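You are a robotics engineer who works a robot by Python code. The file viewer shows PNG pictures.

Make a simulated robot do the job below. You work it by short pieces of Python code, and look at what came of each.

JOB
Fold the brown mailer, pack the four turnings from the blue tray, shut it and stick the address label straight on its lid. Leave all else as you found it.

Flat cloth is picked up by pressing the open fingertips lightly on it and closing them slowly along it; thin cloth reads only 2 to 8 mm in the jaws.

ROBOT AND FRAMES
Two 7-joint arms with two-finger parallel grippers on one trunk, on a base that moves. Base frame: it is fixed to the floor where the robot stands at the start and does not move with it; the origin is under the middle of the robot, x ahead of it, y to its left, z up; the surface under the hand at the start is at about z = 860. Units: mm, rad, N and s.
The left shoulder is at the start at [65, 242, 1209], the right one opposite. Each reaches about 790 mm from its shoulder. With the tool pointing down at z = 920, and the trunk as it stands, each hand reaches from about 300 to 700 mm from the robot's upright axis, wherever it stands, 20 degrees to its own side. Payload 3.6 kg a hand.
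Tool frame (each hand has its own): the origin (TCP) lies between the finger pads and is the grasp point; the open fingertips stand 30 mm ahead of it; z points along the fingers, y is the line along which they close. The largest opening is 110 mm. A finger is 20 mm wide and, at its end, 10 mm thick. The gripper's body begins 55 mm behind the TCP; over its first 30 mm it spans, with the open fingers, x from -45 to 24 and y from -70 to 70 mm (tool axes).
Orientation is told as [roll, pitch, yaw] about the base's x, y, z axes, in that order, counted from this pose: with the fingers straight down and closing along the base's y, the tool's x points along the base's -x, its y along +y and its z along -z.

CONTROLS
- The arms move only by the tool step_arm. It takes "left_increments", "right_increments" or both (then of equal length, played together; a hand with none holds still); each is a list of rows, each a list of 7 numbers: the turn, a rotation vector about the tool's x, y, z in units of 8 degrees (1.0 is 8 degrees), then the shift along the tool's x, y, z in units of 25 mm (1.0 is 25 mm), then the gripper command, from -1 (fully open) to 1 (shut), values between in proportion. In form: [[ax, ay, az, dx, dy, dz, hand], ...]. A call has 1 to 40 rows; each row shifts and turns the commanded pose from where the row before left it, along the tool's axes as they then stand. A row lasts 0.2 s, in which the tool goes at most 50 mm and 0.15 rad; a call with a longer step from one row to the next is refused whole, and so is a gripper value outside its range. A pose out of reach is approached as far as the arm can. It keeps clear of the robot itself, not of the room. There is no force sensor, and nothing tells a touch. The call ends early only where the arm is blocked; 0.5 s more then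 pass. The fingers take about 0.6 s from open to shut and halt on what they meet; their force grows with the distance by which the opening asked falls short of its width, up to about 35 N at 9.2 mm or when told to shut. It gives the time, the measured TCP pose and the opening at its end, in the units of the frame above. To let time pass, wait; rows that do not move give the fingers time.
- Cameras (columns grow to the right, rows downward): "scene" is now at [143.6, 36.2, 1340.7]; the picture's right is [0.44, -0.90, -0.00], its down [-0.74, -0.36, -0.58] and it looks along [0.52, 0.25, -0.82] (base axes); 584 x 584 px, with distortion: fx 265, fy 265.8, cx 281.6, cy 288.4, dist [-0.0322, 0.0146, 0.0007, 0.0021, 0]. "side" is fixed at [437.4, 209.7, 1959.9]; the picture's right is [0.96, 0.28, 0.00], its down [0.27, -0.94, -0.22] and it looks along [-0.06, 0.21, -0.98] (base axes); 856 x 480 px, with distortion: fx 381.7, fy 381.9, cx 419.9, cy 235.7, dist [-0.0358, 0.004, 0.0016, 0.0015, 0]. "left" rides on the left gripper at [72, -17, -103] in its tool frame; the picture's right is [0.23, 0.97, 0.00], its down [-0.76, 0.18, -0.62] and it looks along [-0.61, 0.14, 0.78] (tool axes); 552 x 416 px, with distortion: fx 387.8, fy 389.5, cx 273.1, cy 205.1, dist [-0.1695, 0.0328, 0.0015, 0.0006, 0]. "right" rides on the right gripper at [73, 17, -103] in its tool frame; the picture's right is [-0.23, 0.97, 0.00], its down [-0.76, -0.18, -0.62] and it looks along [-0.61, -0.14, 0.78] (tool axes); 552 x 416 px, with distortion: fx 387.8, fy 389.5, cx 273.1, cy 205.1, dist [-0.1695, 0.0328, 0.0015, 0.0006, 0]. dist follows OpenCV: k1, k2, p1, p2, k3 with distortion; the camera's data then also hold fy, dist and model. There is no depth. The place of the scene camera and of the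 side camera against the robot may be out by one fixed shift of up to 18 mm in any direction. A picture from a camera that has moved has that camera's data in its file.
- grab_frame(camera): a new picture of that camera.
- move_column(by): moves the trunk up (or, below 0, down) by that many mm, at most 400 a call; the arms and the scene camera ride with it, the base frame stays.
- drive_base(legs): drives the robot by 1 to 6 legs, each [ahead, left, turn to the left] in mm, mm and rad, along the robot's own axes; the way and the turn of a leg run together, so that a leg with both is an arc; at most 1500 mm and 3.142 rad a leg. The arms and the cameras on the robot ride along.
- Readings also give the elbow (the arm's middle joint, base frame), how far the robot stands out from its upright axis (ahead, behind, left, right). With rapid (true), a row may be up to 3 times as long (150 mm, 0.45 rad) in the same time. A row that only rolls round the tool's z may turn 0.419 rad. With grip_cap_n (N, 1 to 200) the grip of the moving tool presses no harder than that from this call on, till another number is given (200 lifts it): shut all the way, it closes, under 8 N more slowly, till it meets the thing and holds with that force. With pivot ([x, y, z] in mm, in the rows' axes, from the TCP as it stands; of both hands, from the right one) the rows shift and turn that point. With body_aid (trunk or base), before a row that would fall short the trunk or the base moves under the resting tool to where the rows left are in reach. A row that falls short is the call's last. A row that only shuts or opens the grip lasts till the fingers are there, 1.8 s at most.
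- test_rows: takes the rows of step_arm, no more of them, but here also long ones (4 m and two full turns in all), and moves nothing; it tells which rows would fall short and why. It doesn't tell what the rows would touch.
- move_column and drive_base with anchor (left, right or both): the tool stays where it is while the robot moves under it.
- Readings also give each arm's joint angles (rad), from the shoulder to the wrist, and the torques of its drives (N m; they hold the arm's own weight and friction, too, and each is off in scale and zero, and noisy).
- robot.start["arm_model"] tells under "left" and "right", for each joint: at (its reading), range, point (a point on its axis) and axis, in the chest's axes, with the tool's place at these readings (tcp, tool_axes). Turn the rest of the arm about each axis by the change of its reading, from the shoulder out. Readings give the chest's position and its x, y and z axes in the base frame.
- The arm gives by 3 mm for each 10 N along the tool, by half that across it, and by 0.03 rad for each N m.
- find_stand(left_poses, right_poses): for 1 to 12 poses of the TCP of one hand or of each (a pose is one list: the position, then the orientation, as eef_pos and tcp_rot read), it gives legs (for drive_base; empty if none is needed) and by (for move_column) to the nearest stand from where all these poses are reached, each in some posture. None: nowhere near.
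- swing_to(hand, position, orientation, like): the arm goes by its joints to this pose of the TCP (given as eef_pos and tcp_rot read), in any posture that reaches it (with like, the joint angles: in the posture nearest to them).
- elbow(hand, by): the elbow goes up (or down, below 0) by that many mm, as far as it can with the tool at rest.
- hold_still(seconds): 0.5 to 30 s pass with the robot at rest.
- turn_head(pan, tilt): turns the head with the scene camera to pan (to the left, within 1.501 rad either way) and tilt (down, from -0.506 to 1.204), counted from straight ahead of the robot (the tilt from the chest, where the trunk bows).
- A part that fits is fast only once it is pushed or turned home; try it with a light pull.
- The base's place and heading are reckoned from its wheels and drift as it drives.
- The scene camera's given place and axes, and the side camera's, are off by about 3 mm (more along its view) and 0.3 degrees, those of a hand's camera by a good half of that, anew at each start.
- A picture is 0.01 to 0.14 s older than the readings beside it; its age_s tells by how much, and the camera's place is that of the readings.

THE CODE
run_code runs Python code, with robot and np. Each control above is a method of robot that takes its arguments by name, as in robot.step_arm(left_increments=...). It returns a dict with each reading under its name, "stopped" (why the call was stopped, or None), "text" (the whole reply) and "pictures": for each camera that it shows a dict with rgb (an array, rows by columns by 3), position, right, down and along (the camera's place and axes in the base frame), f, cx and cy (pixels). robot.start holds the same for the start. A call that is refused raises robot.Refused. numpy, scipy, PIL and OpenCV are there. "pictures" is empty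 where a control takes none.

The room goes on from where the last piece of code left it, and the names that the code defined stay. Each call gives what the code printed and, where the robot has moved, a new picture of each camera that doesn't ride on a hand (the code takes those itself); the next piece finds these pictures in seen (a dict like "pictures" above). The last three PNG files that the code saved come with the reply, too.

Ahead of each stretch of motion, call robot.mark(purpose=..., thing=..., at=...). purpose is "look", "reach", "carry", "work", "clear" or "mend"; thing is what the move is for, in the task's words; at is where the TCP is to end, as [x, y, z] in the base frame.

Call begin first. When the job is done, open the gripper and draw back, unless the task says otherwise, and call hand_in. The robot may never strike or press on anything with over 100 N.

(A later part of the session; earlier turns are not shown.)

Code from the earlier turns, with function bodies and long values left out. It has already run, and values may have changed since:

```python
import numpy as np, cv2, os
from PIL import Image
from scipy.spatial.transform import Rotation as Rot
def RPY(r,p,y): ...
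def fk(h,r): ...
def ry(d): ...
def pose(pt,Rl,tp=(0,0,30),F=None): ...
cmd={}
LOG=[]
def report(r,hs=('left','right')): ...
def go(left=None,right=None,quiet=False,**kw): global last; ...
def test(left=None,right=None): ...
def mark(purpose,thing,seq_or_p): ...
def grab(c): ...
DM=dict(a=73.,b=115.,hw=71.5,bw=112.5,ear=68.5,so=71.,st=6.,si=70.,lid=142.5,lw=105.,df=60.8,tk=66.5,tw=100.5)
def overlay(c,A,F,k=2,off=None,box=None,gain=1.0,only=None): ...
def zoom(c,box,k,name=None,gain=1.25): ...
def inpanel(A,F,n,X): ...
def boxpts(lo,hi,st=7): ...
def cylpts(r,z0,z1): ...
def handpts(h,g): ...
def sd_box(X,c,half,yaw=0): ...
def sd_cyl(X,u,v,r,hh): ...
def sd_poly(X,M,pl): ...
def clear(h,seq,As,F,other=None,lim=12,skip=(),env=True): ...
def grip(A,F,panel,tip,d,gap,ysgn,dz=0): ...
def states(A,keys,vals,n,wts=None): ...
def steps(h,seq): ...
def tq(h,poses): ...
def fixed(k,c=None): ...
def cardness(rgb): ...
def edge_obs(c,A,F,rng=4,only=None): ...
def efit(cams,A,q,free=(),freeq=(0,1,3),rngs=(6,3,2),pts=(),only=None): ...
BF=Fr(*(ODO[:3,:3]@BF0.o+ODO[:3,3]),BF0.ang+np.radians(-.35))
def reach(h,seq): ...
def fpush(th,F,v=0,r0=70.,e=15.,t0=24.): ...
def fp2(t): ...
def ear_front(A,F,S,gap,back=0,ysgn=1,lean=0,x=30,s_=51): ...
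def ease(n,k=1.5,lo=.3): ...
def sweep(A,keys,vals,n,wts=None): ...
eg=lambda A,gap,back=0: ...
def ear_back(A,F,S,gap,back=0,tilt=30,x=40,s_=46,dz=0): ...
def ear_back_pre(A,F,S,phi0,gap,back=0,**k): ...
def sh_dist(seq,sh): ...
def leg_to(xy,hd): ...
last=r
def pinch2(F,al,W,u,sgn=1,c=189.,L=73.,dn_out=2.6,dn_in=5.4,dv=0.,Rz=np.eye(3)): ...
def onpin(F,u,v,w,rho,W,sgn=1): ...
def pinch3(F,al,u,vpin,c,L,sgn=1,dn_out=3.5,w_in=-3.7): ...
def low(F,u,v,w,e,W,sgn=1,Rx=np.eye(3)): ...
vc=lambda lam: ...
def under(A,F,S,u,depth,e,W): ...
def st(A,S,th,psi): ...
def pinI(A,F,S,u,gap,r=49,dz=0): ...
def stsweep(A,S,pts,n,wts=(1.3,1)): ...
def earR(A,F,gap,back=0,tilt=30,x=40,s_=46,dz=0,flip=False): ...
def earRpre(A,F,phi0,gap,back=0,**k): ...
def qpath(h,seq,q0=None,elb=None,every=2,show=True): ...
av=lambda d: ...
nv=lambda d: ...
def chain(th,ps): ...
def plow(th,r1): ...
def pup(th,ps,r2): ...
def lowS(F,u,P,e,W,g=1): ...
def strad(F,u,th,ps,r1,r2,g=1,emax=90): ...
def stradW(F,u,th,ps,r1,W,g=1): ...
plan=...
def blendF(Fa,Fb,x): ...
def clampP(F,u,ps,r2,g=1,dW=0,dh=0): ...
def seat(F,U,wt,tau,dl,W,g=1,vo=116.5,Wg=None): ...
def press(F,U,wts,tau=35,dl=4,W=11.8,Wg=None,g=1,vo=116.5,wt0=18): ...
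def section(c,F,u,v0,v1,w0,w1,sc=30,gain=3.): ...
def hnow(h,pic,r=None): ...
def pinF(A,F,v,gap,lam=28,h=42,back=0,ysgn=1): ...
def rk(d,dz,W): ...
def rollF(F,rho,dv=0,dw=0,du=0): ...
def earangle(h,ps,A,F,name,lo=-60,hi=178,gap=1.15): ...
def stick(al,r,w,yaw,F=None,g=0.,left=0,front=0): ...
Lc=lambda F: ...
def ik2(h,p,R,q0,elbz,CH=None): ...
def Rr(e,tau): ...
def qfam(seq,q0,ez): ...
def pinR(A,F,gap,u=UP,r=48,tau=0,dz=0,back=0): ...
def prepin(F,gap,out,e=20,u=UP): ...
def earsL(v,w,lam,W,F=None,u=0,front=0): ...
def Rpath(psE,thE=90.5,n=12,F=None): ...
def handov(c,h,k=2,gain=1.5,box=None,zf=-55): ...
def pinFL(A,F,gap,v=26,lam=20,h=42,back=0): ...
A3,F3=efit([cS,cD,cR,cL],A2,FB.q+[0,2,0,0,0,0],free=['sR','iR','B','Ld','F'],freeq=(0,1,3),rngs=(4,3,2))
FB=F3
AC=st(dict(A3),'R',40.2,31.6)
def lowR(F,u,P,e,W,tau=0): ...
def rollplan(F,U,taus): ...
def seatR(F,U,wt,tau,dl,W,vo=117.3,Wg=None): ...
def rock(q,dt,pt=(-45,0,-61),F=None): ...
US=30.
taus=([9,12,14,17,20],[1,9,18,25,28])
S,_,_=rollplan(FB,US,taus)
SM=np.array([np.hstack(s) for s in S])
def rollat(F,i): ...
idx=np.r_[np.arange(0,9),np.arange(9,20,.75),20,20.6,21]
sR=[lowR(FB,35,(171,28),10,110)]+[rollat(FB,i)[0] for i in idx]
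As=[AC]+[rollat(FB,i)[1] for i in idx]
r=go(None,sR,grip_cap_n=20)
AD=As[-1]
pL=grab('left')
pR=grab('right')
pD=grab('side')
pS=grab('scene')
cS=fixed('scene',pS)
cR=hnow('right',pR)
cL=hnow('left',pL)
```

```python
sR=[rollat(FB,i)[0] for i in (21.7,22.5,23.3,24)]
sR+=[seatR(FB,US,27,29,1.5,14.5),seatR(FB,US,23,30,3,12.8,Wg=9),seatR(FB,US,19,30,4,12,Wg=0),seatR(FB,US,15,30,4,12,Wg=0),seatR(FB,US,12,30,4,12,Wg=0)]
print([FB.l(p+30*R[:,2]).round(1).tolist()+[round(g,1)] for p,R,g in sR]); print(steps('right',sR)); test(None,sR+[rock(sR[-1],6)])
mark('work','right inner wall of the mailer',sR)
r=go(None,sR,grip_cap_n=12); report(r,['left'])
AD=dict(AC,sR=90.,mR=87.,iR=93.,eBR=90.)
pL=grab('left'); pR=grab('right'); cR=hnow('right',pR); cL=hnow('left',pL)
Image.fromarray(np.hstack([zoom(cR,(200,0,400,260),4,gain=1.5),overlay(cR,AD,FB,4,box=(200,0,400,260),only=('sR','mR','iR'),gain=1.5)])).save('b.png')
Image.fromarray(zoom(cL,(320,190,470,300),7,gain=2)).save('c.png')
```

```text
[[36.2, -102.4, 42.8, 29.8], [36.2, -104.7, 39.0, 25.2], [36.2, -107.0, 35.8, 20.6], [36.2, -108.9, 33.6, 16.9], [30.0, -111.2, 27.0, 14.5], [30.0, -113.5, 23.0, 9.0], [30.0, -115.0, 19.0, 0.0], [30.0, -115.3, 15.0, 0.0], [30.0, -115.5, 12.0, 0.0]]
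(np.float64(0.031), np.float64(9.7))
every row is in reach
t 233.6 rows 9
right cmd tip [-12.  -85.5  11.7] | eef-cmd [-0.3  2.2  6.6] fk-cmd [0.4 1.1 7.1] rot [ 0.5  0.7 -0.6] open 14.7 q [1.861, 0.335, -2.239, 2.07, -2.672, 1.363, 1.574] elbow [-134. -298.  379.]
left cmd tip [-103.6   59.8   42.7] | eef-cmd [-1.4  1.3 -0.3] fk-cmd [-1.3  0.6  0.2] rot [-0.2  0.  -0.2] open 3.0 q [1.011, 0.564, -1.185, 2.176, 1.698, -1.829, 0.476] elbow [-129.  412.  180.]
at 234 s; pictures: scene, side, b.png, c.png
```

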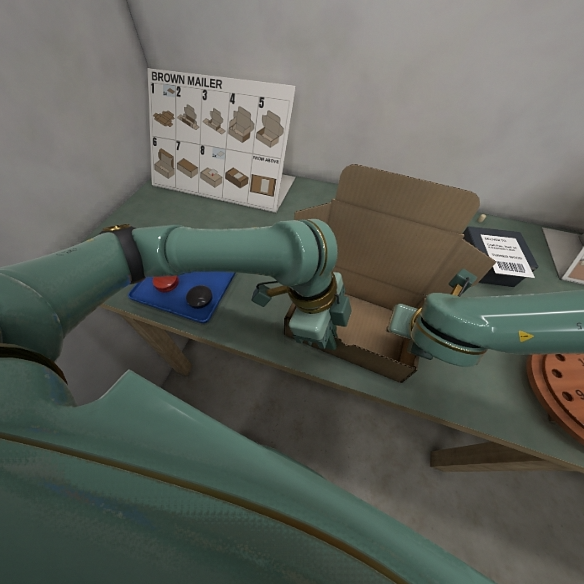

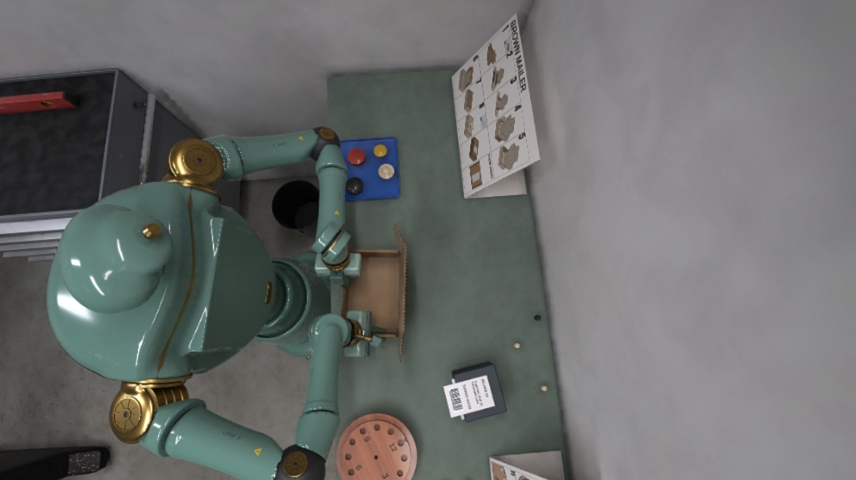

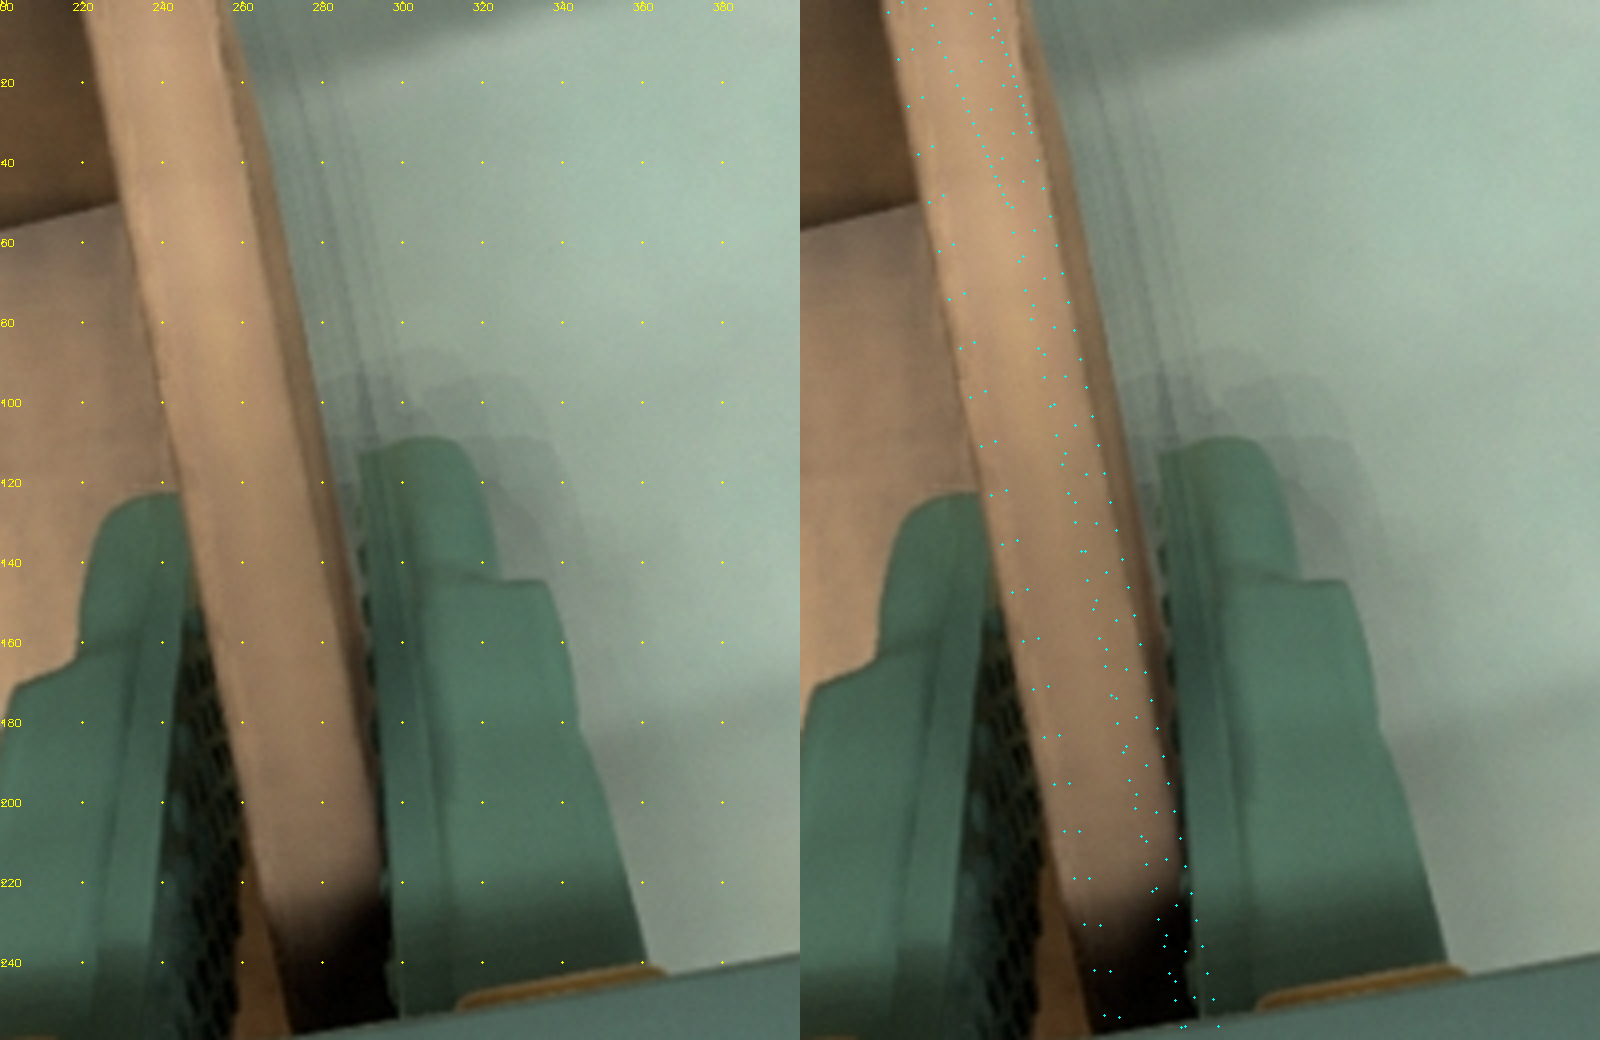

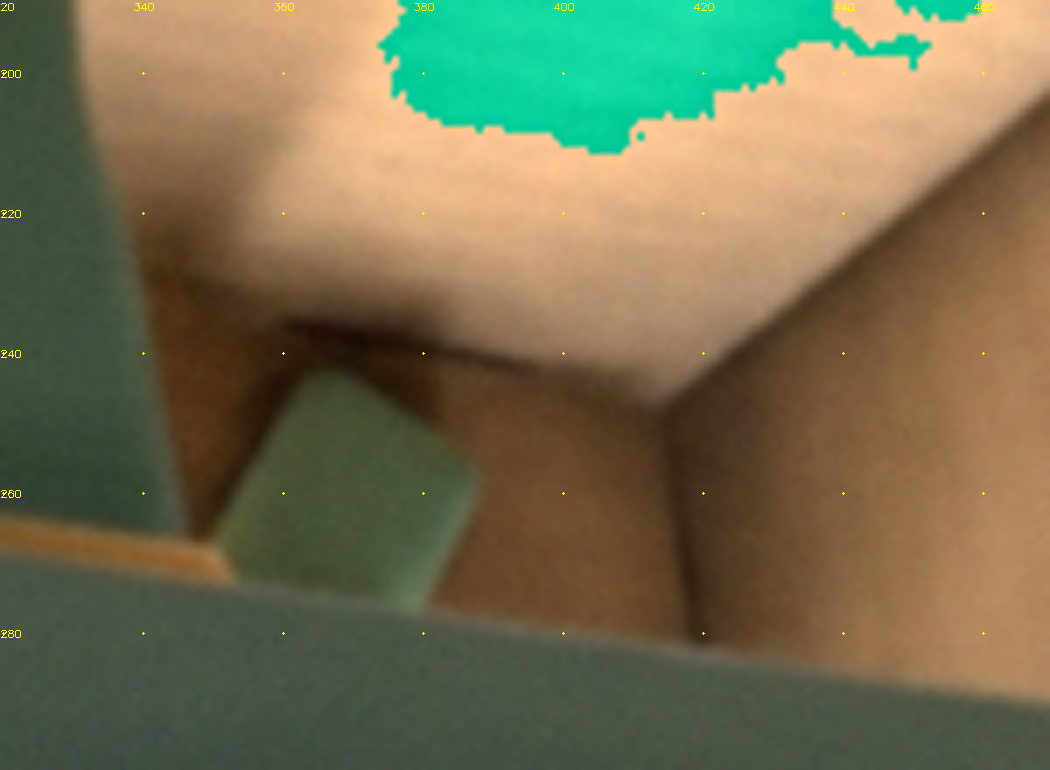

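```python
for r_,c in LOG:
    if 164<r_['time_s']<189:
        p,R,g=c['left']; print(round(r_['time_s'],1),'W',r_['left_gripper_width'],'g',round(g,1),'tip',BF.l(p+30*R[:,2]).round(1),'d',((np.array(r_['left_eef_pos'])-p)@BF.R).round(1),'z',(BF.R.T@R[:,2]).round(2))
pS=grab('scene'); cS=fixed('scene',pS)
Image.fromarray(zoom(cS,(380,330,440,390),14,gain=2.5)).save('a.png')
Image.fromarray(overlay(cL,AD,FB,7,box=(320,190,470,300),only=('iR','base'),gain=1.9)).save('c.png')
```

```text
165.0 W 24.1 g 23.2 tip [-17.9 111.6  30.3] d [ 0.4 -1.3  2.8] z [ 0.  0. -1.]
167.2 W 8.7 g 0.0 tip [-17.2 119.2  17.2] d [ 1.5 -0.3  5.8] z [ 0.  0. -1.]
168.5 W 25.0 g 25.0 tip [-17.8 112.2  22.2] d [1.  0.4 0.3] z [ 0.  0. -1.]
170.6 W 12.6 g 11.8 tip [-17.  120.4  10.7] d [ 0.7 -0.3  7.5] z [ 0.58  0.   -0.82]
171.4 W 9.2 g 0.0 tip [-17.  120.4  10.7] d [0.5 0.1 7.2] z [ 0.58  0.   -0.82]
172.1 W 8.9 g 0.0 tip [-17.  120.4  10.7] d [0.5 0.  7.2] z [ 0.58  0.   -0.82]
175.9 W 8.9 g 0.0 tip [-17.  120.4  10.7] d [-0.4 -1.5  6.6] z [ 0.58  0.   -0.82]
176.6 W 8.9 g 0.0 tip [-17.  120.4  10.7] d [-0.3 -1.7  6.6] z [ 0.58  0.   -0.82]
178.3 W 8.8 g 0.0 tip [-17.  120.4   8.7] d [0.9 0.7 8.7] z [ 0.58  0.   -0.82]
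179.2 W 9.6 g 0.0 tip [-17.  120.4   6.7] d [ 0.8  0.3 10.6] z [ 0.58  0.   -0.82]
180.7 W 10.1 g 0.0 tip [-11.6 119.9  12.2] d [-1.2 -1.2  8.2] z [ 0.66 -0.   -0.75]
181.5 W 10.0 g 0.0 tip [-10.  119.8  11.3] d [-1.9 -1.4 10.2] z [ 0.68 -0.   -0.73]
182.9 W 17.6 g 18.0 tip [-12.5 120.   18.4] d [0.6 0.  3.3] z [ 0.65 -0.   -0.76]
184.4 W 25.9 g 26.0 tip [-15.2 120.2  23.1] d [ 0.4  0.1 -0.3] z [ 0.6  0.  -0.8]
188.4 W 9.4 g 0.0 tip [-14.5 115.6  28.7] d [1.  0.6 1. ] z [ 0.57 -0.04 -0.82]
at 235 s; pictures: a.png, c.png
```

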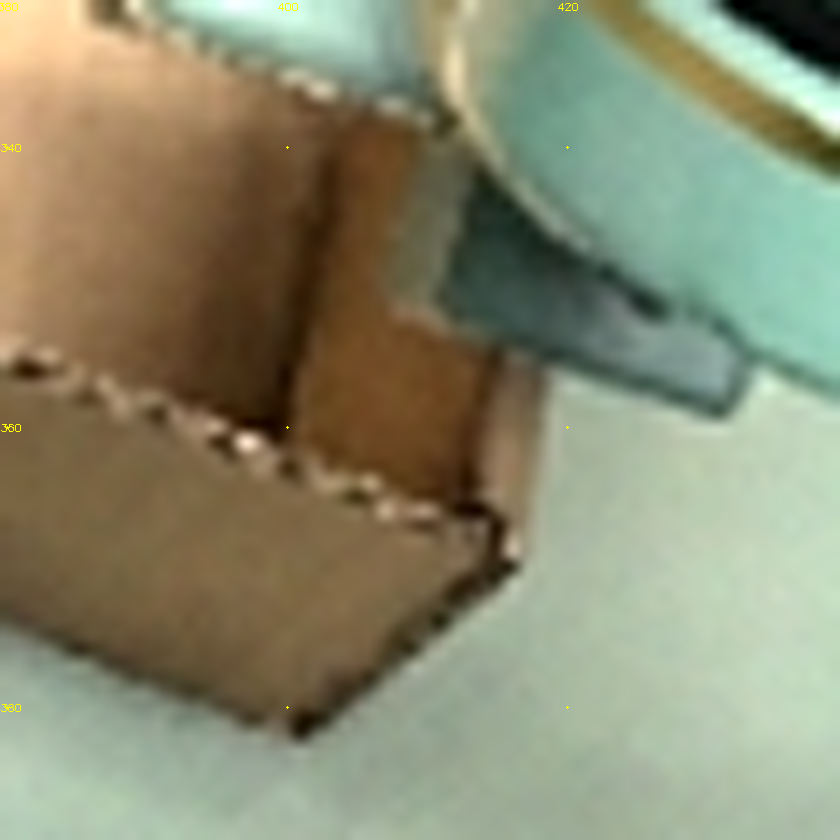

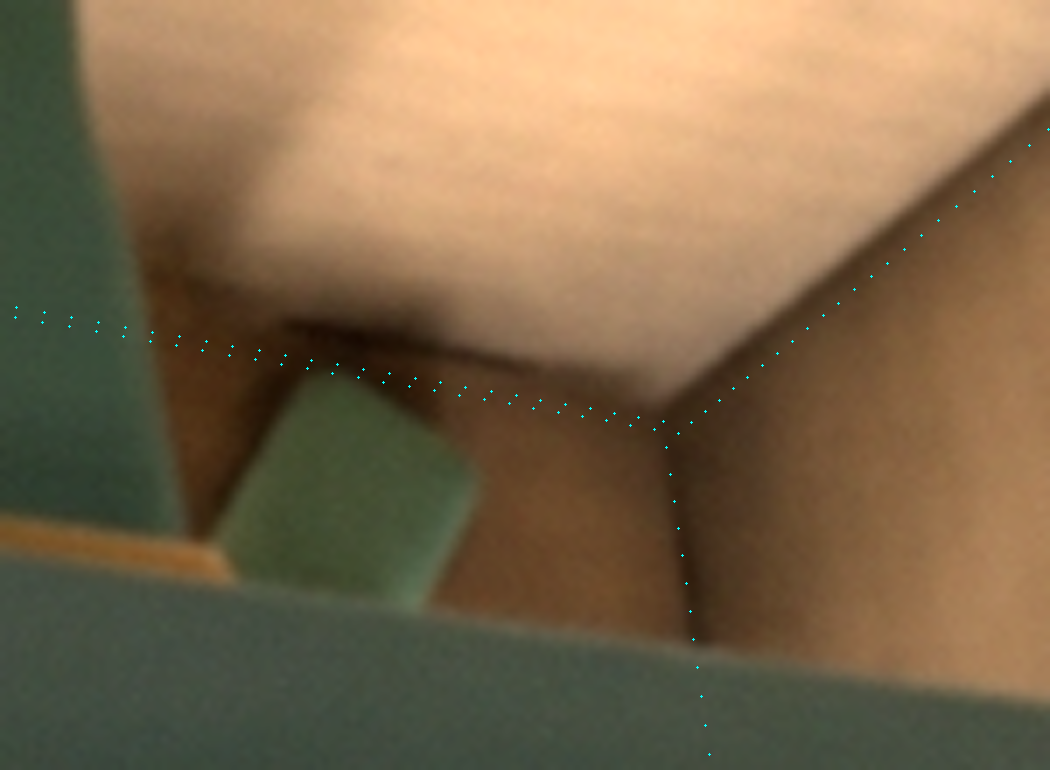

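```python
q=seatR(FB,US,12.5,30,4,11.5,Wg=0); sR=[q,q,q]
mark('work','right inner wall of the mailer',sR)
r=go(None,sR,grip_cap_n=24); report(r,['left'])
pL=grab('left'); pR=grab('right'); cR=hnow('right',pR); cL=hnow('left',pL); pS=grab('scene'); cS=fixed('scene',pS)
Image.fromarray(np.hstack([zoom(cR,(200,0,400,260),3,gain=1.5),overlay(cR,AD,FB,3,box=(200,0,400,260),only=('sR','mR','iR'),gain=1.5)])).save('b.png')
Image.fromarray(zoom(cL,(320,190,470,300),7,gain=1.9)).save('c.png')
Image.fromarray(zoom(cS,(380,330,440,390),14,gain=2.5)).save('a.png')
```

```text
t 235.8 rows 3
right cmd tip [-12.  -85.7  12.2] | eef-cmd [0.5 1.1 5.1] fk-cmd [0.3 0.2 5.4] rot [ 1.7  1.1 -0.3] open 9.6 q [1.854, 0.356, -2.234, 2.075, -2.676, 1.342, 1.573] elbow [-138. -304.  378.]
left cmd tip [-103.6   59.8   42.7] | eef-cmd [-1.6  1.7 -0.3] fk-cmd [-2.5  0.6 -0.1] rot [-0.1 -0.1 -0. ] open 3.0 q [1.009, 0.565, -1.185, 2.18, 1.698, -1.829, 0.478] elbow [-133.  417.  178.]
at 236 s; pictures: scene, side, b.png, c.png, a.png
```

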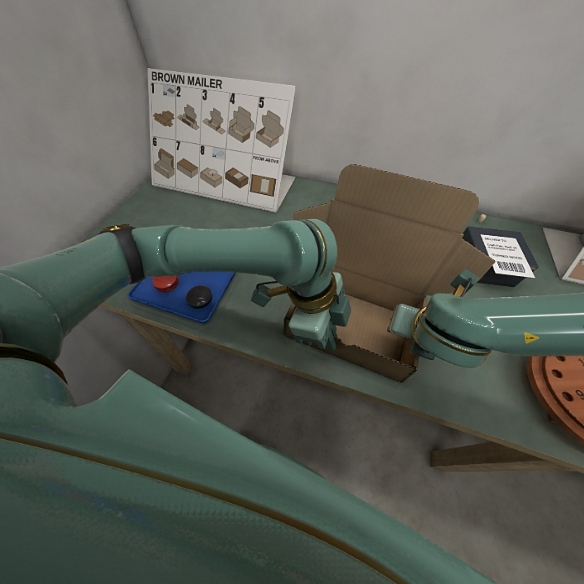

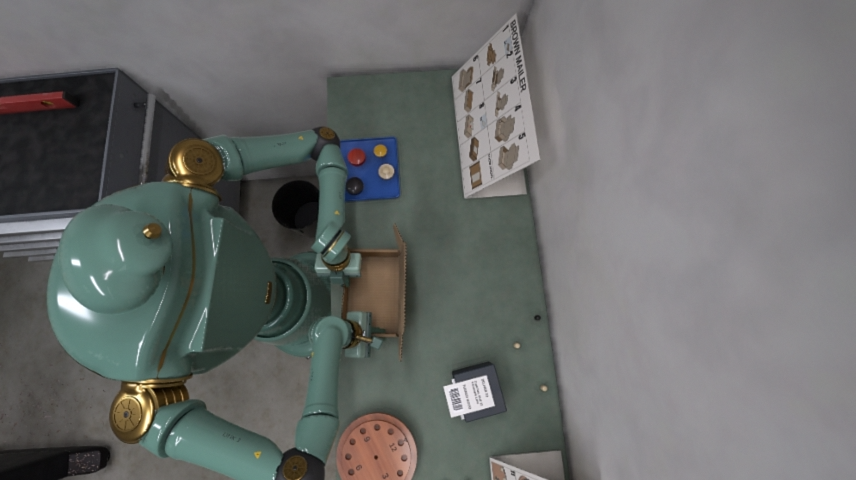

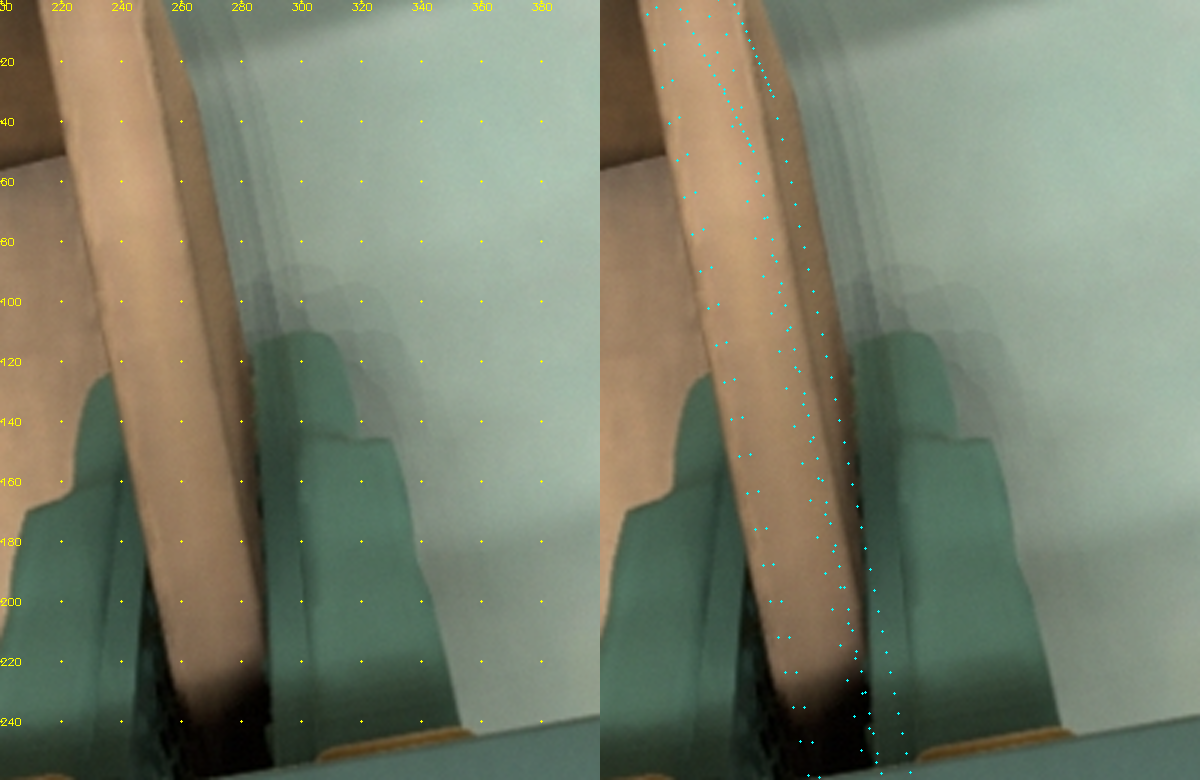

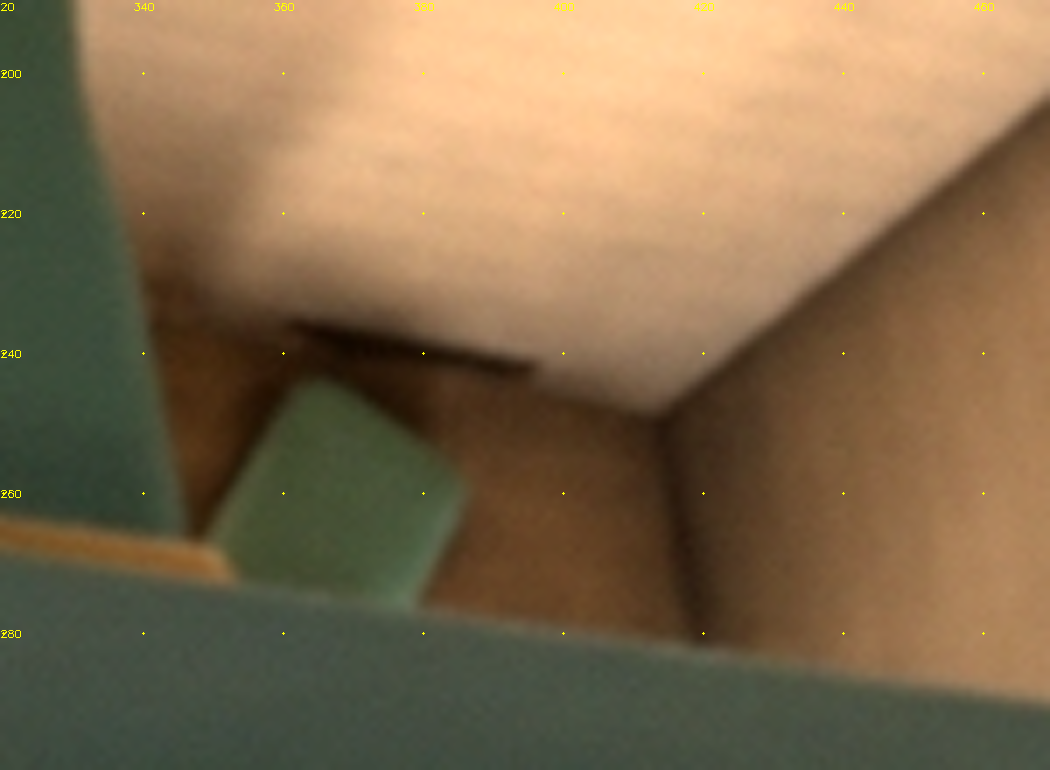

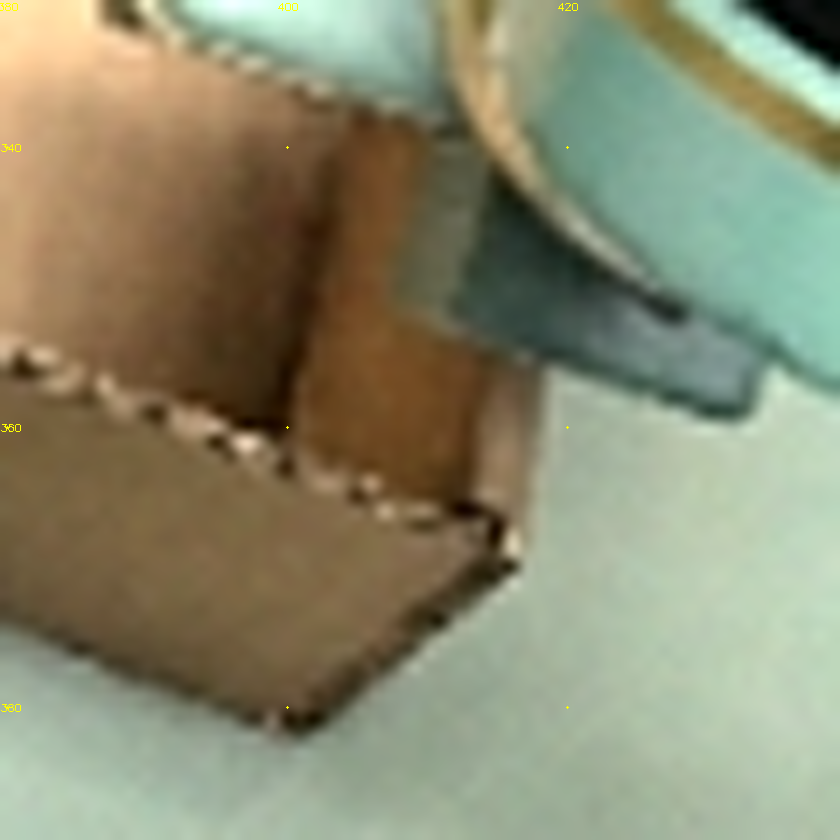

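```python
q1=seatR(FB,US,10,30,4,11.5,Wg=0); q2=seatR(FB,US,7.5,30,4,11.5,Wg=0); q2=(q2[0]+FB.R@[0,.5,0],q2[1],0.)
sR=[q1,q2,rock(q2,2),rock(q2,4),rock(q2,4)]
test(None,sR)
mark('work','right inner wall of the mailer',sR)
r=go(None,sR,grip_cap_n=13); report(r,['left'])
pL=grab('left'); pR=grab('right'); cR=hnow('right',pR); cL=hnow('left',pL); pS=grab('scene'); cS=fixed('scene',pS)
Image.fromarray(np.hstack([zoom(cR,(200,0,400,260),3,gain=1.5),overlay(cR,AD,FB,3,box=(200,0,400,260),only=('sR','mR','iR'),gain=1.5)])).save('b.png')
Image.fromarray(zoom(cL,(320,190,470,300),7,gain=1.9)).save('c.png')
Image.fromarray(zoom(cS,(380,330,440,390),14,gain=2.5)).save('a.png')
```

```text
every row is in reach
t 237.0 rows 5
right cmd tip [ -8.3 -85.4  13.2] | eef-cmd [-1.1  1.   5.7] fk-cmd [-1.   0.2  6.3] rot [ 2.4  3.3 -0.3] open 9.7 q [1.85, 0.358, -2.239, 2.087, -2.726, 1.354, 1.599] elbow [-140. -304.  374.]
left cmd tip [-103.6   59.8   42.7] | eef-cmd [-2.7  0.9  0.9] fk-cmd [-2.4  1.1  0.1] rot [ 0.  -0.2 -0. ] open 3.0 q [1.009, 0.567, -1.185, 2.182, 1.695, -1.829, 0.48] elbow [-132.  417.  178.]
at 237 s; pictures: scene, side, b.png, c.png, a.png
```

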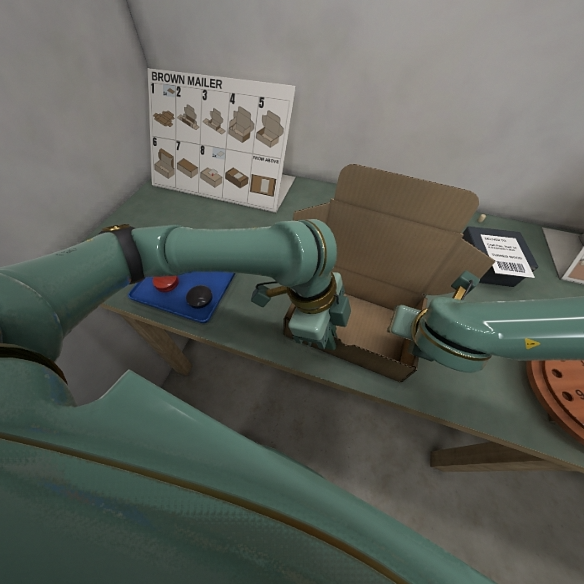

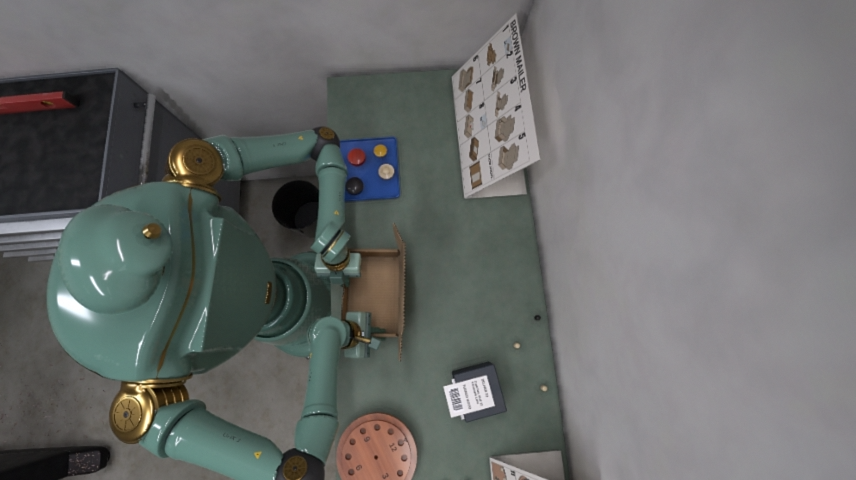

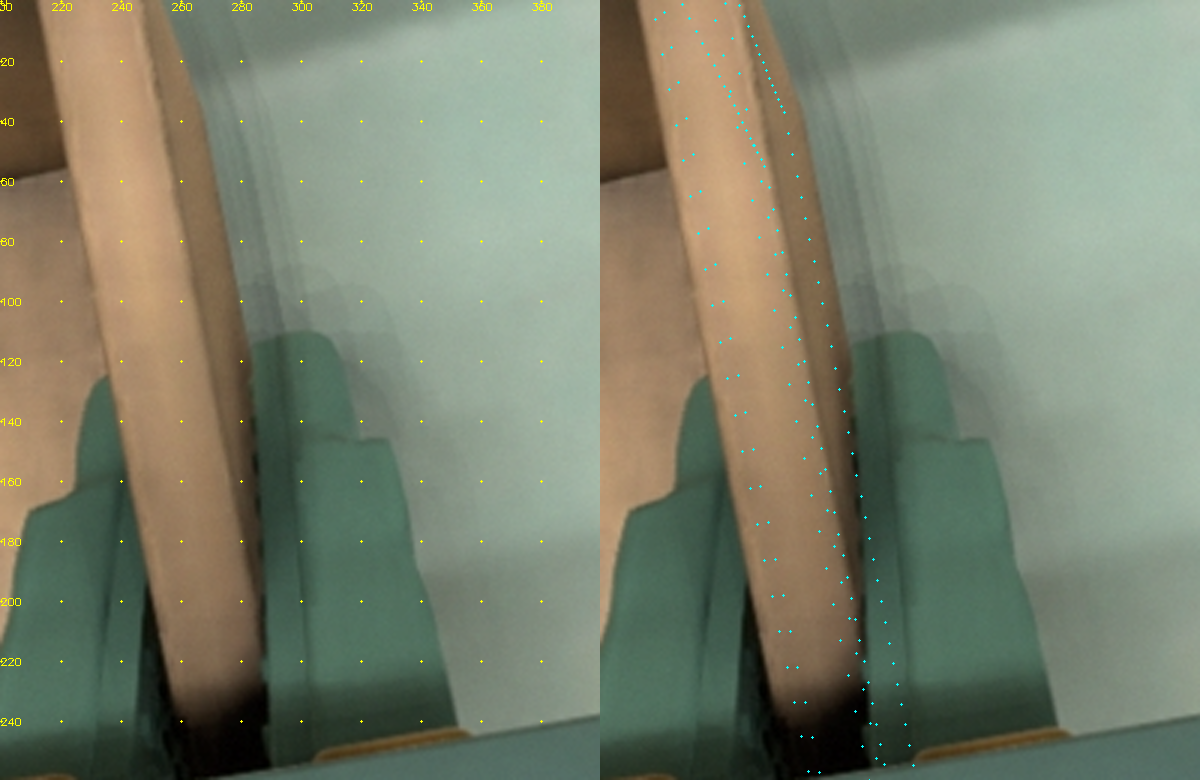

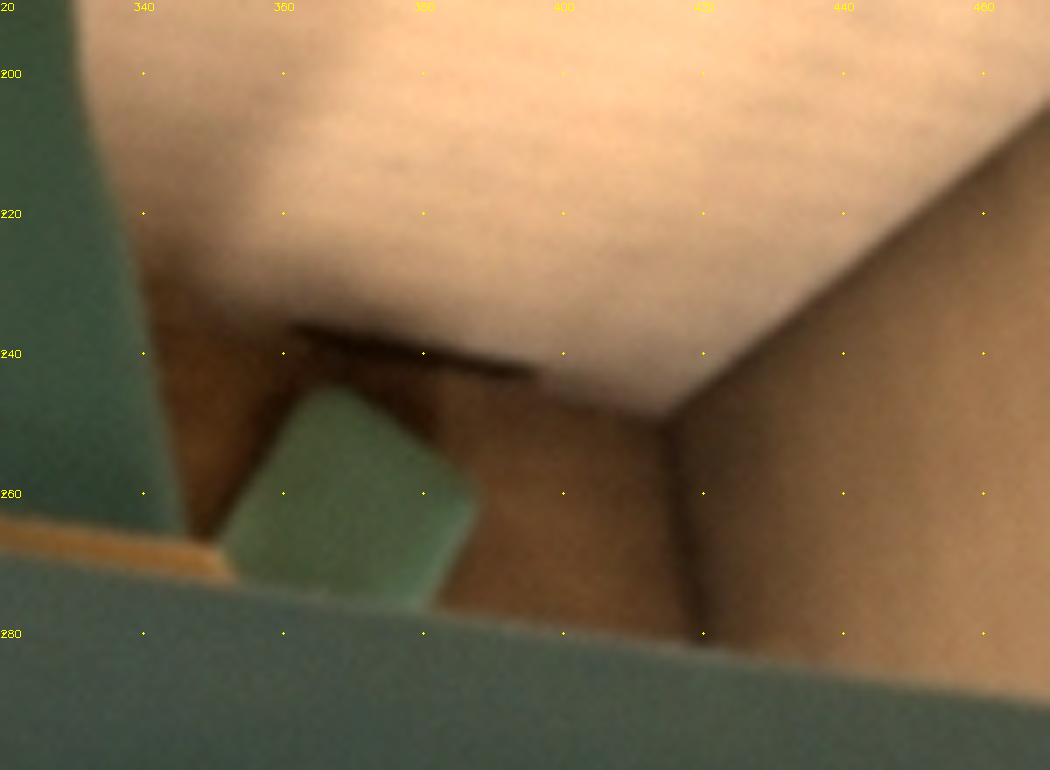

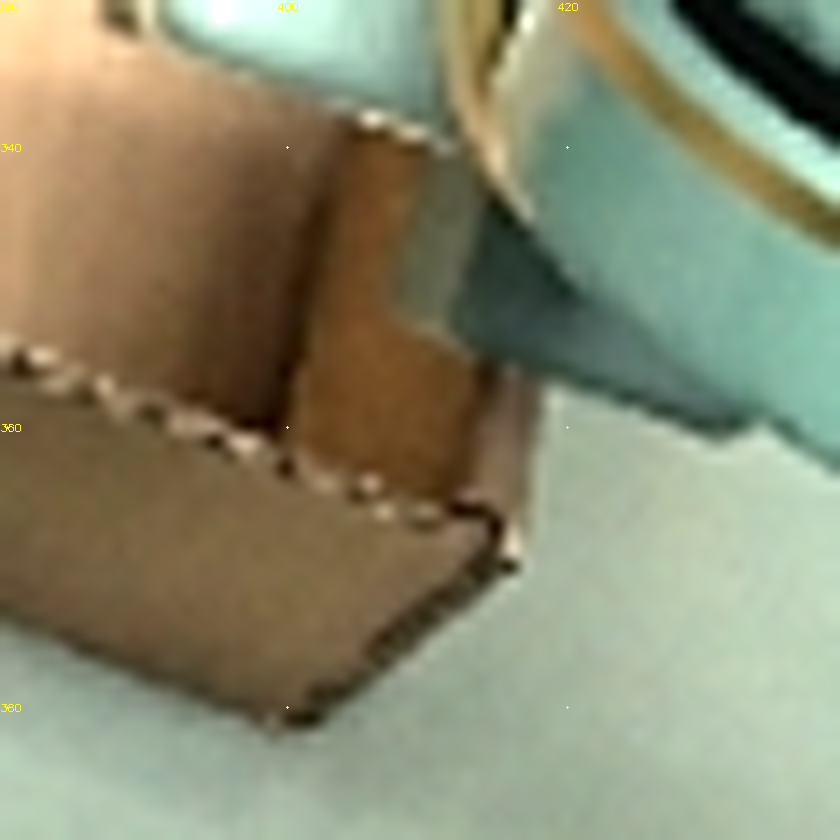

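```python
q0=cmd['right']; qa=(q0[0]+FB.R@[0,0,2],q0[1],24.)
qb=seatR(FB,US+1,19,31,2,10,Wg=26); qc=seatR(FB,US-2,27,30,1,10,Wg=26)
sR=[qa,qa,qb,qc]
mark('clear','right side wall of the mailer',sR)
r=go(None,sR,grip_cap_n=13); report(r,['left'])
pL=grab('left'); pR=grab('right'); cR=hnow('right',pR); cL=hnow('left',pL); pS=grab('scene'); cS=fixed('scene',pS)
Image.fromarray(np.hstack([zoom(cR,(180,0,400,260),3,gain=1.5),overlay(cR,AD,FB,3,box=(180,0,400,260),only=('sR','mR','iR'),gain=1.5)])).save('b.png')
Image.fromarray(zoom(cL,(320,190,470,300),7,gain=1.9)).save('c.png')
Image.fromarray(zoom(cS,(380,330,440,390),14,gain=2.5)).save('a.png')
```

```text
t 238.9 rows 4
right cmd tip [-13.8 -82.9  26.7] | eef-cmd [ 0.8  0.6 -0.6] fk-cmd [1.3 1.2 0.2] rot [ 0.3  0.1 -0.1] open 26.3 q [1.861, 0.38, -2.22, 2.11, -2.709, 1.349, 1.592] elbow [-140. -308.  379.]
left cmd tip [-103.6   59.8   42.7] | eef-cmd [-0.5  1.7  0.5] fk-cmd [-0.6  1.3  1.2] rot [-0.1 -0.1  0.1] open 3.0 q [1.011, 0.565, -1.185, 2.18, 1.696, -1.829, 0.482] elbow [-135.  417.  183.]
at 239 s; pictures: scene, side, b.png, c.png, a.png
```

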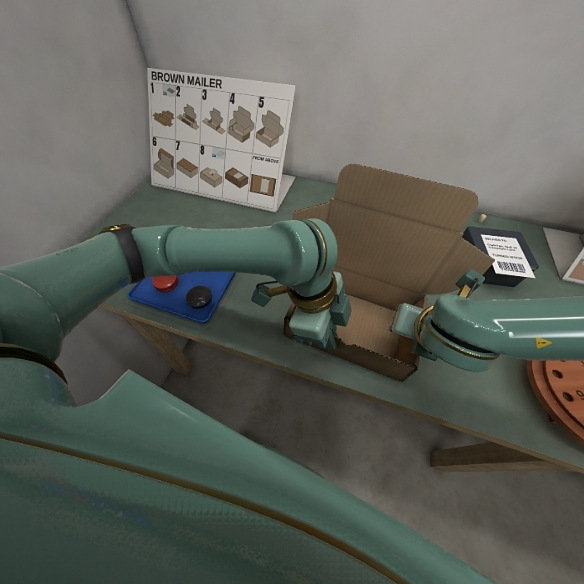

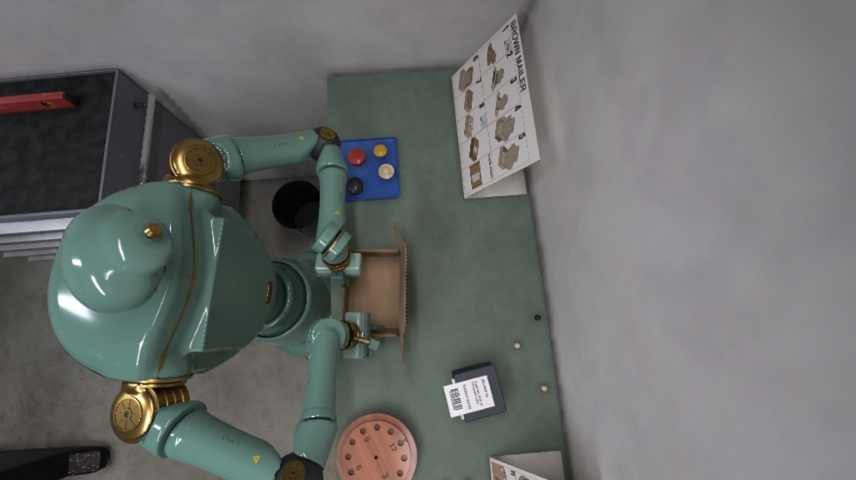

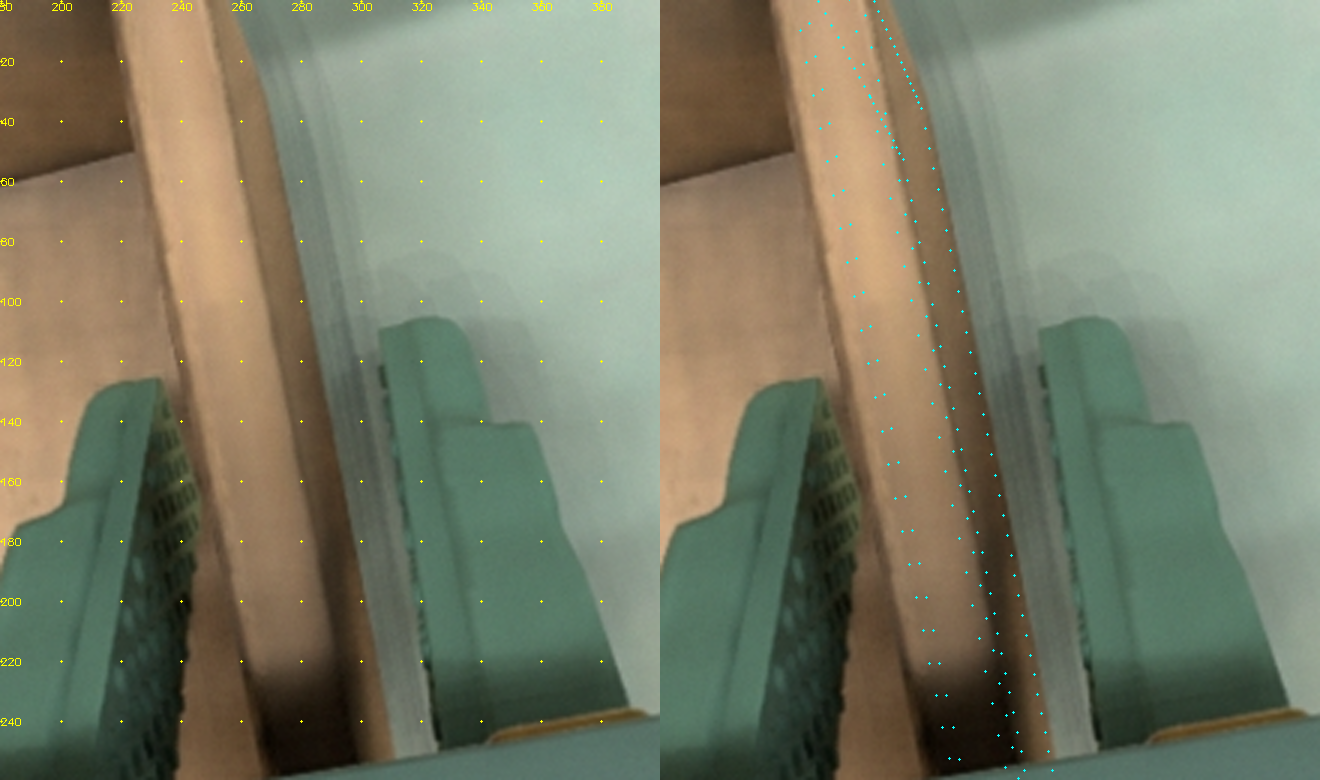

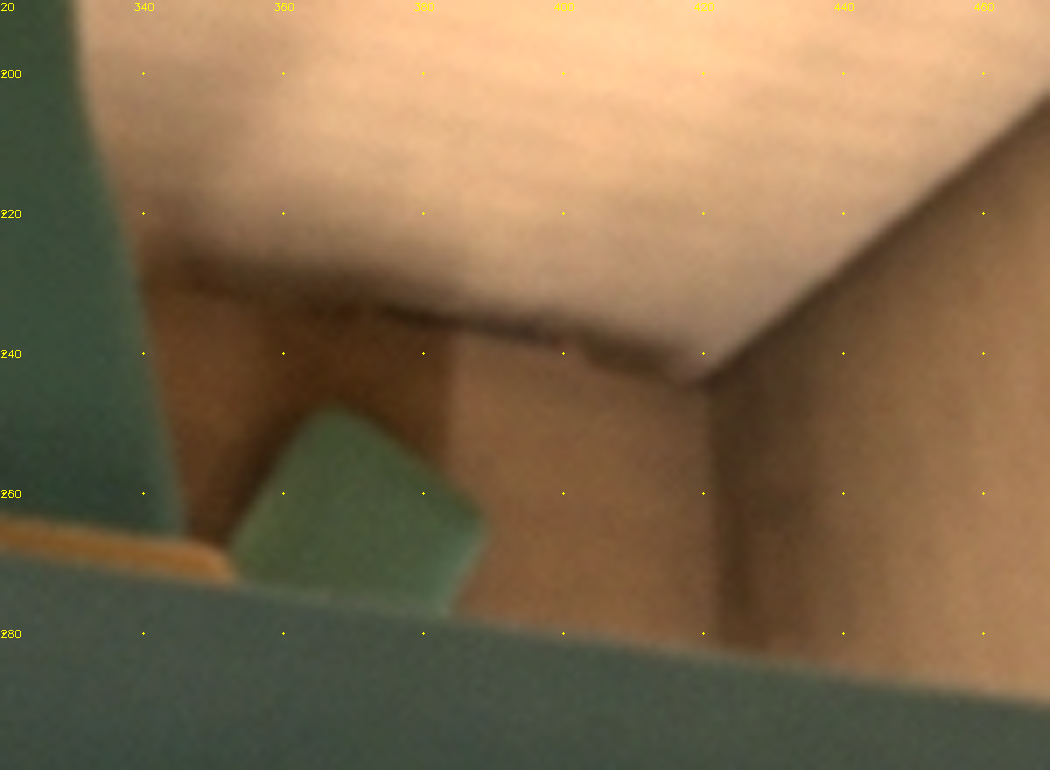

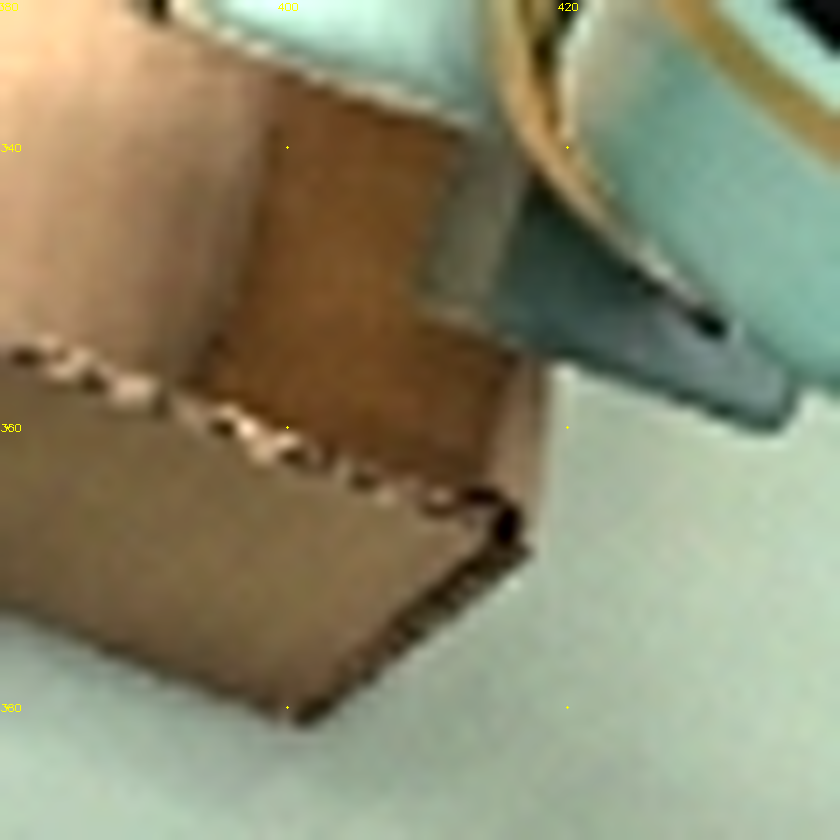

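```python
def contact(r_,c,h,pt):
    p,R,g=c[h]; pe=np.array(r_[h+'_eef_pos']); Re=RPY(*r_[h+'_tcp_rot']); pf,Rf=fk(h,r_)
    pm=(pe+pf)/2; d=R.T@(pm-p); Ft=d/np.array([.15,.15,.3]); M=Rot.from_matrix(Re@R.T).as_rotvec()/.03
    Rl=FB.R.T@Re
    return 'pt',BF.l(pe+Re@np.array(pt,float)).round(1),BF.l(pf+Rf@np.array(pt,float))[2].round(1),'F',(FB.R.T@R@Ft).round(0),'M',(FB.R.T@M).round(2),'tau',np.degrees(np.arcsin(Rl[0,2])).round(1),'lean',np.degrees(np.arcsin(Rl[2,1])).round(1)
for r_,c in LOG:
    if 170<r_['time_s']<184: print('L',round(r_['time_s'],1),r_['left_gripper_width'],*contact(r_,c,'left',(24,0,-55)))
for r_,c in LOG:
    if 233<r_['time_s']: print('R',round(r_['time_s'],1),r_['right_gripper_width'],*contact(r_,c,'right',(-45,0,-61)))
```

```text
L 170.6 12.6 pt [-84.8 122.9  73.9] 74.5 F [19.  3. 37.] M [-0.42 -0.   -0.01] tau 35.1 lean 3.3
L 171.4 9.2 pt [-84.7 123.7  74.1] 74.2 F [17.  5. 34.] M [-1.31  0.27  0.3 ] tau 34.6 lean 1.7
L 172.1 8.9 pt [-84.8 123.6  74. ] 74.1 F [14.  4. 33.] M [-1.36  0.24  0.36] tau 34.6 lean 1.7
L 175.9 8.9 pt [-85.6 122.2  73.4] 73.4 F [ 8. -5. 28.] M [-1.42  0.24  0.32] tau 34.6 lean 1.6
L 176.6 8.9 pt [-85.5 122.   73.4] 73.4 F [ 7. -8. 28.] M [-1.36  0.24  0.23] tau 34.6 lean 1.7
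L 178.3 8.8 pt [-84.4 123.6  73.4] 74.7 F [22.  3. 44.] M [-1.17  0.19  0.69] tau 34.7 lean 2.0
L 179.2 9.6 pt [-84.5 123.9  73.3] 73.7 F [21.  3. 49.] M [-0.95  0.16  0.08] tau 34.8 lean 2.4
L 180.7 10.1 pt [-85.7 122.3  70.6] 71.5 F [ 7. -8. 39.] M [-0.97  1.22 -0.02] tau 39.0 lean 2.4
L 181.5 10.0 pt [-86. 122.  70.] 70.9 F [ 8. -8. 49.] M [-1.01  1.78  0.03] tau 40.0 lean 2.3
L 182.9 17.6 pt [-84.7 122.7  71.6] 71.8 F [ 7.  3. 17.] M [-0.3   0.23  0.19] tau 39.7 lean 3.5
R 233.6 14.7 pt [-95.8 -72.7  75.4] 75.9 F [ 9. 10. 28.] M [ 0.23  0.45 -0.37] tau 29.2 lean 3.6
R 235.8 9.6 pt [-94.9 -75.2  75. ] 75.2 F [10.  4. 22.] M [ 0.95  0.73 -0.16] tau 28.7 lean 2.4
R 237.0 9.7 pt [-95.5 -75.3  73.3] 74.0 F [ 3.  3. 25.] M [ 1.27  2.   -0.16] tau 30.6 lean 1.8
R 238.9 26.3 pt [-97.1 -75.1  82.5] 83.2 F [5. 6. 1.] M [ 0.15  0.05 -0.08] tau 29.9 lean 0.7
at 239 s; pictures: none, as the robot has not moved
```

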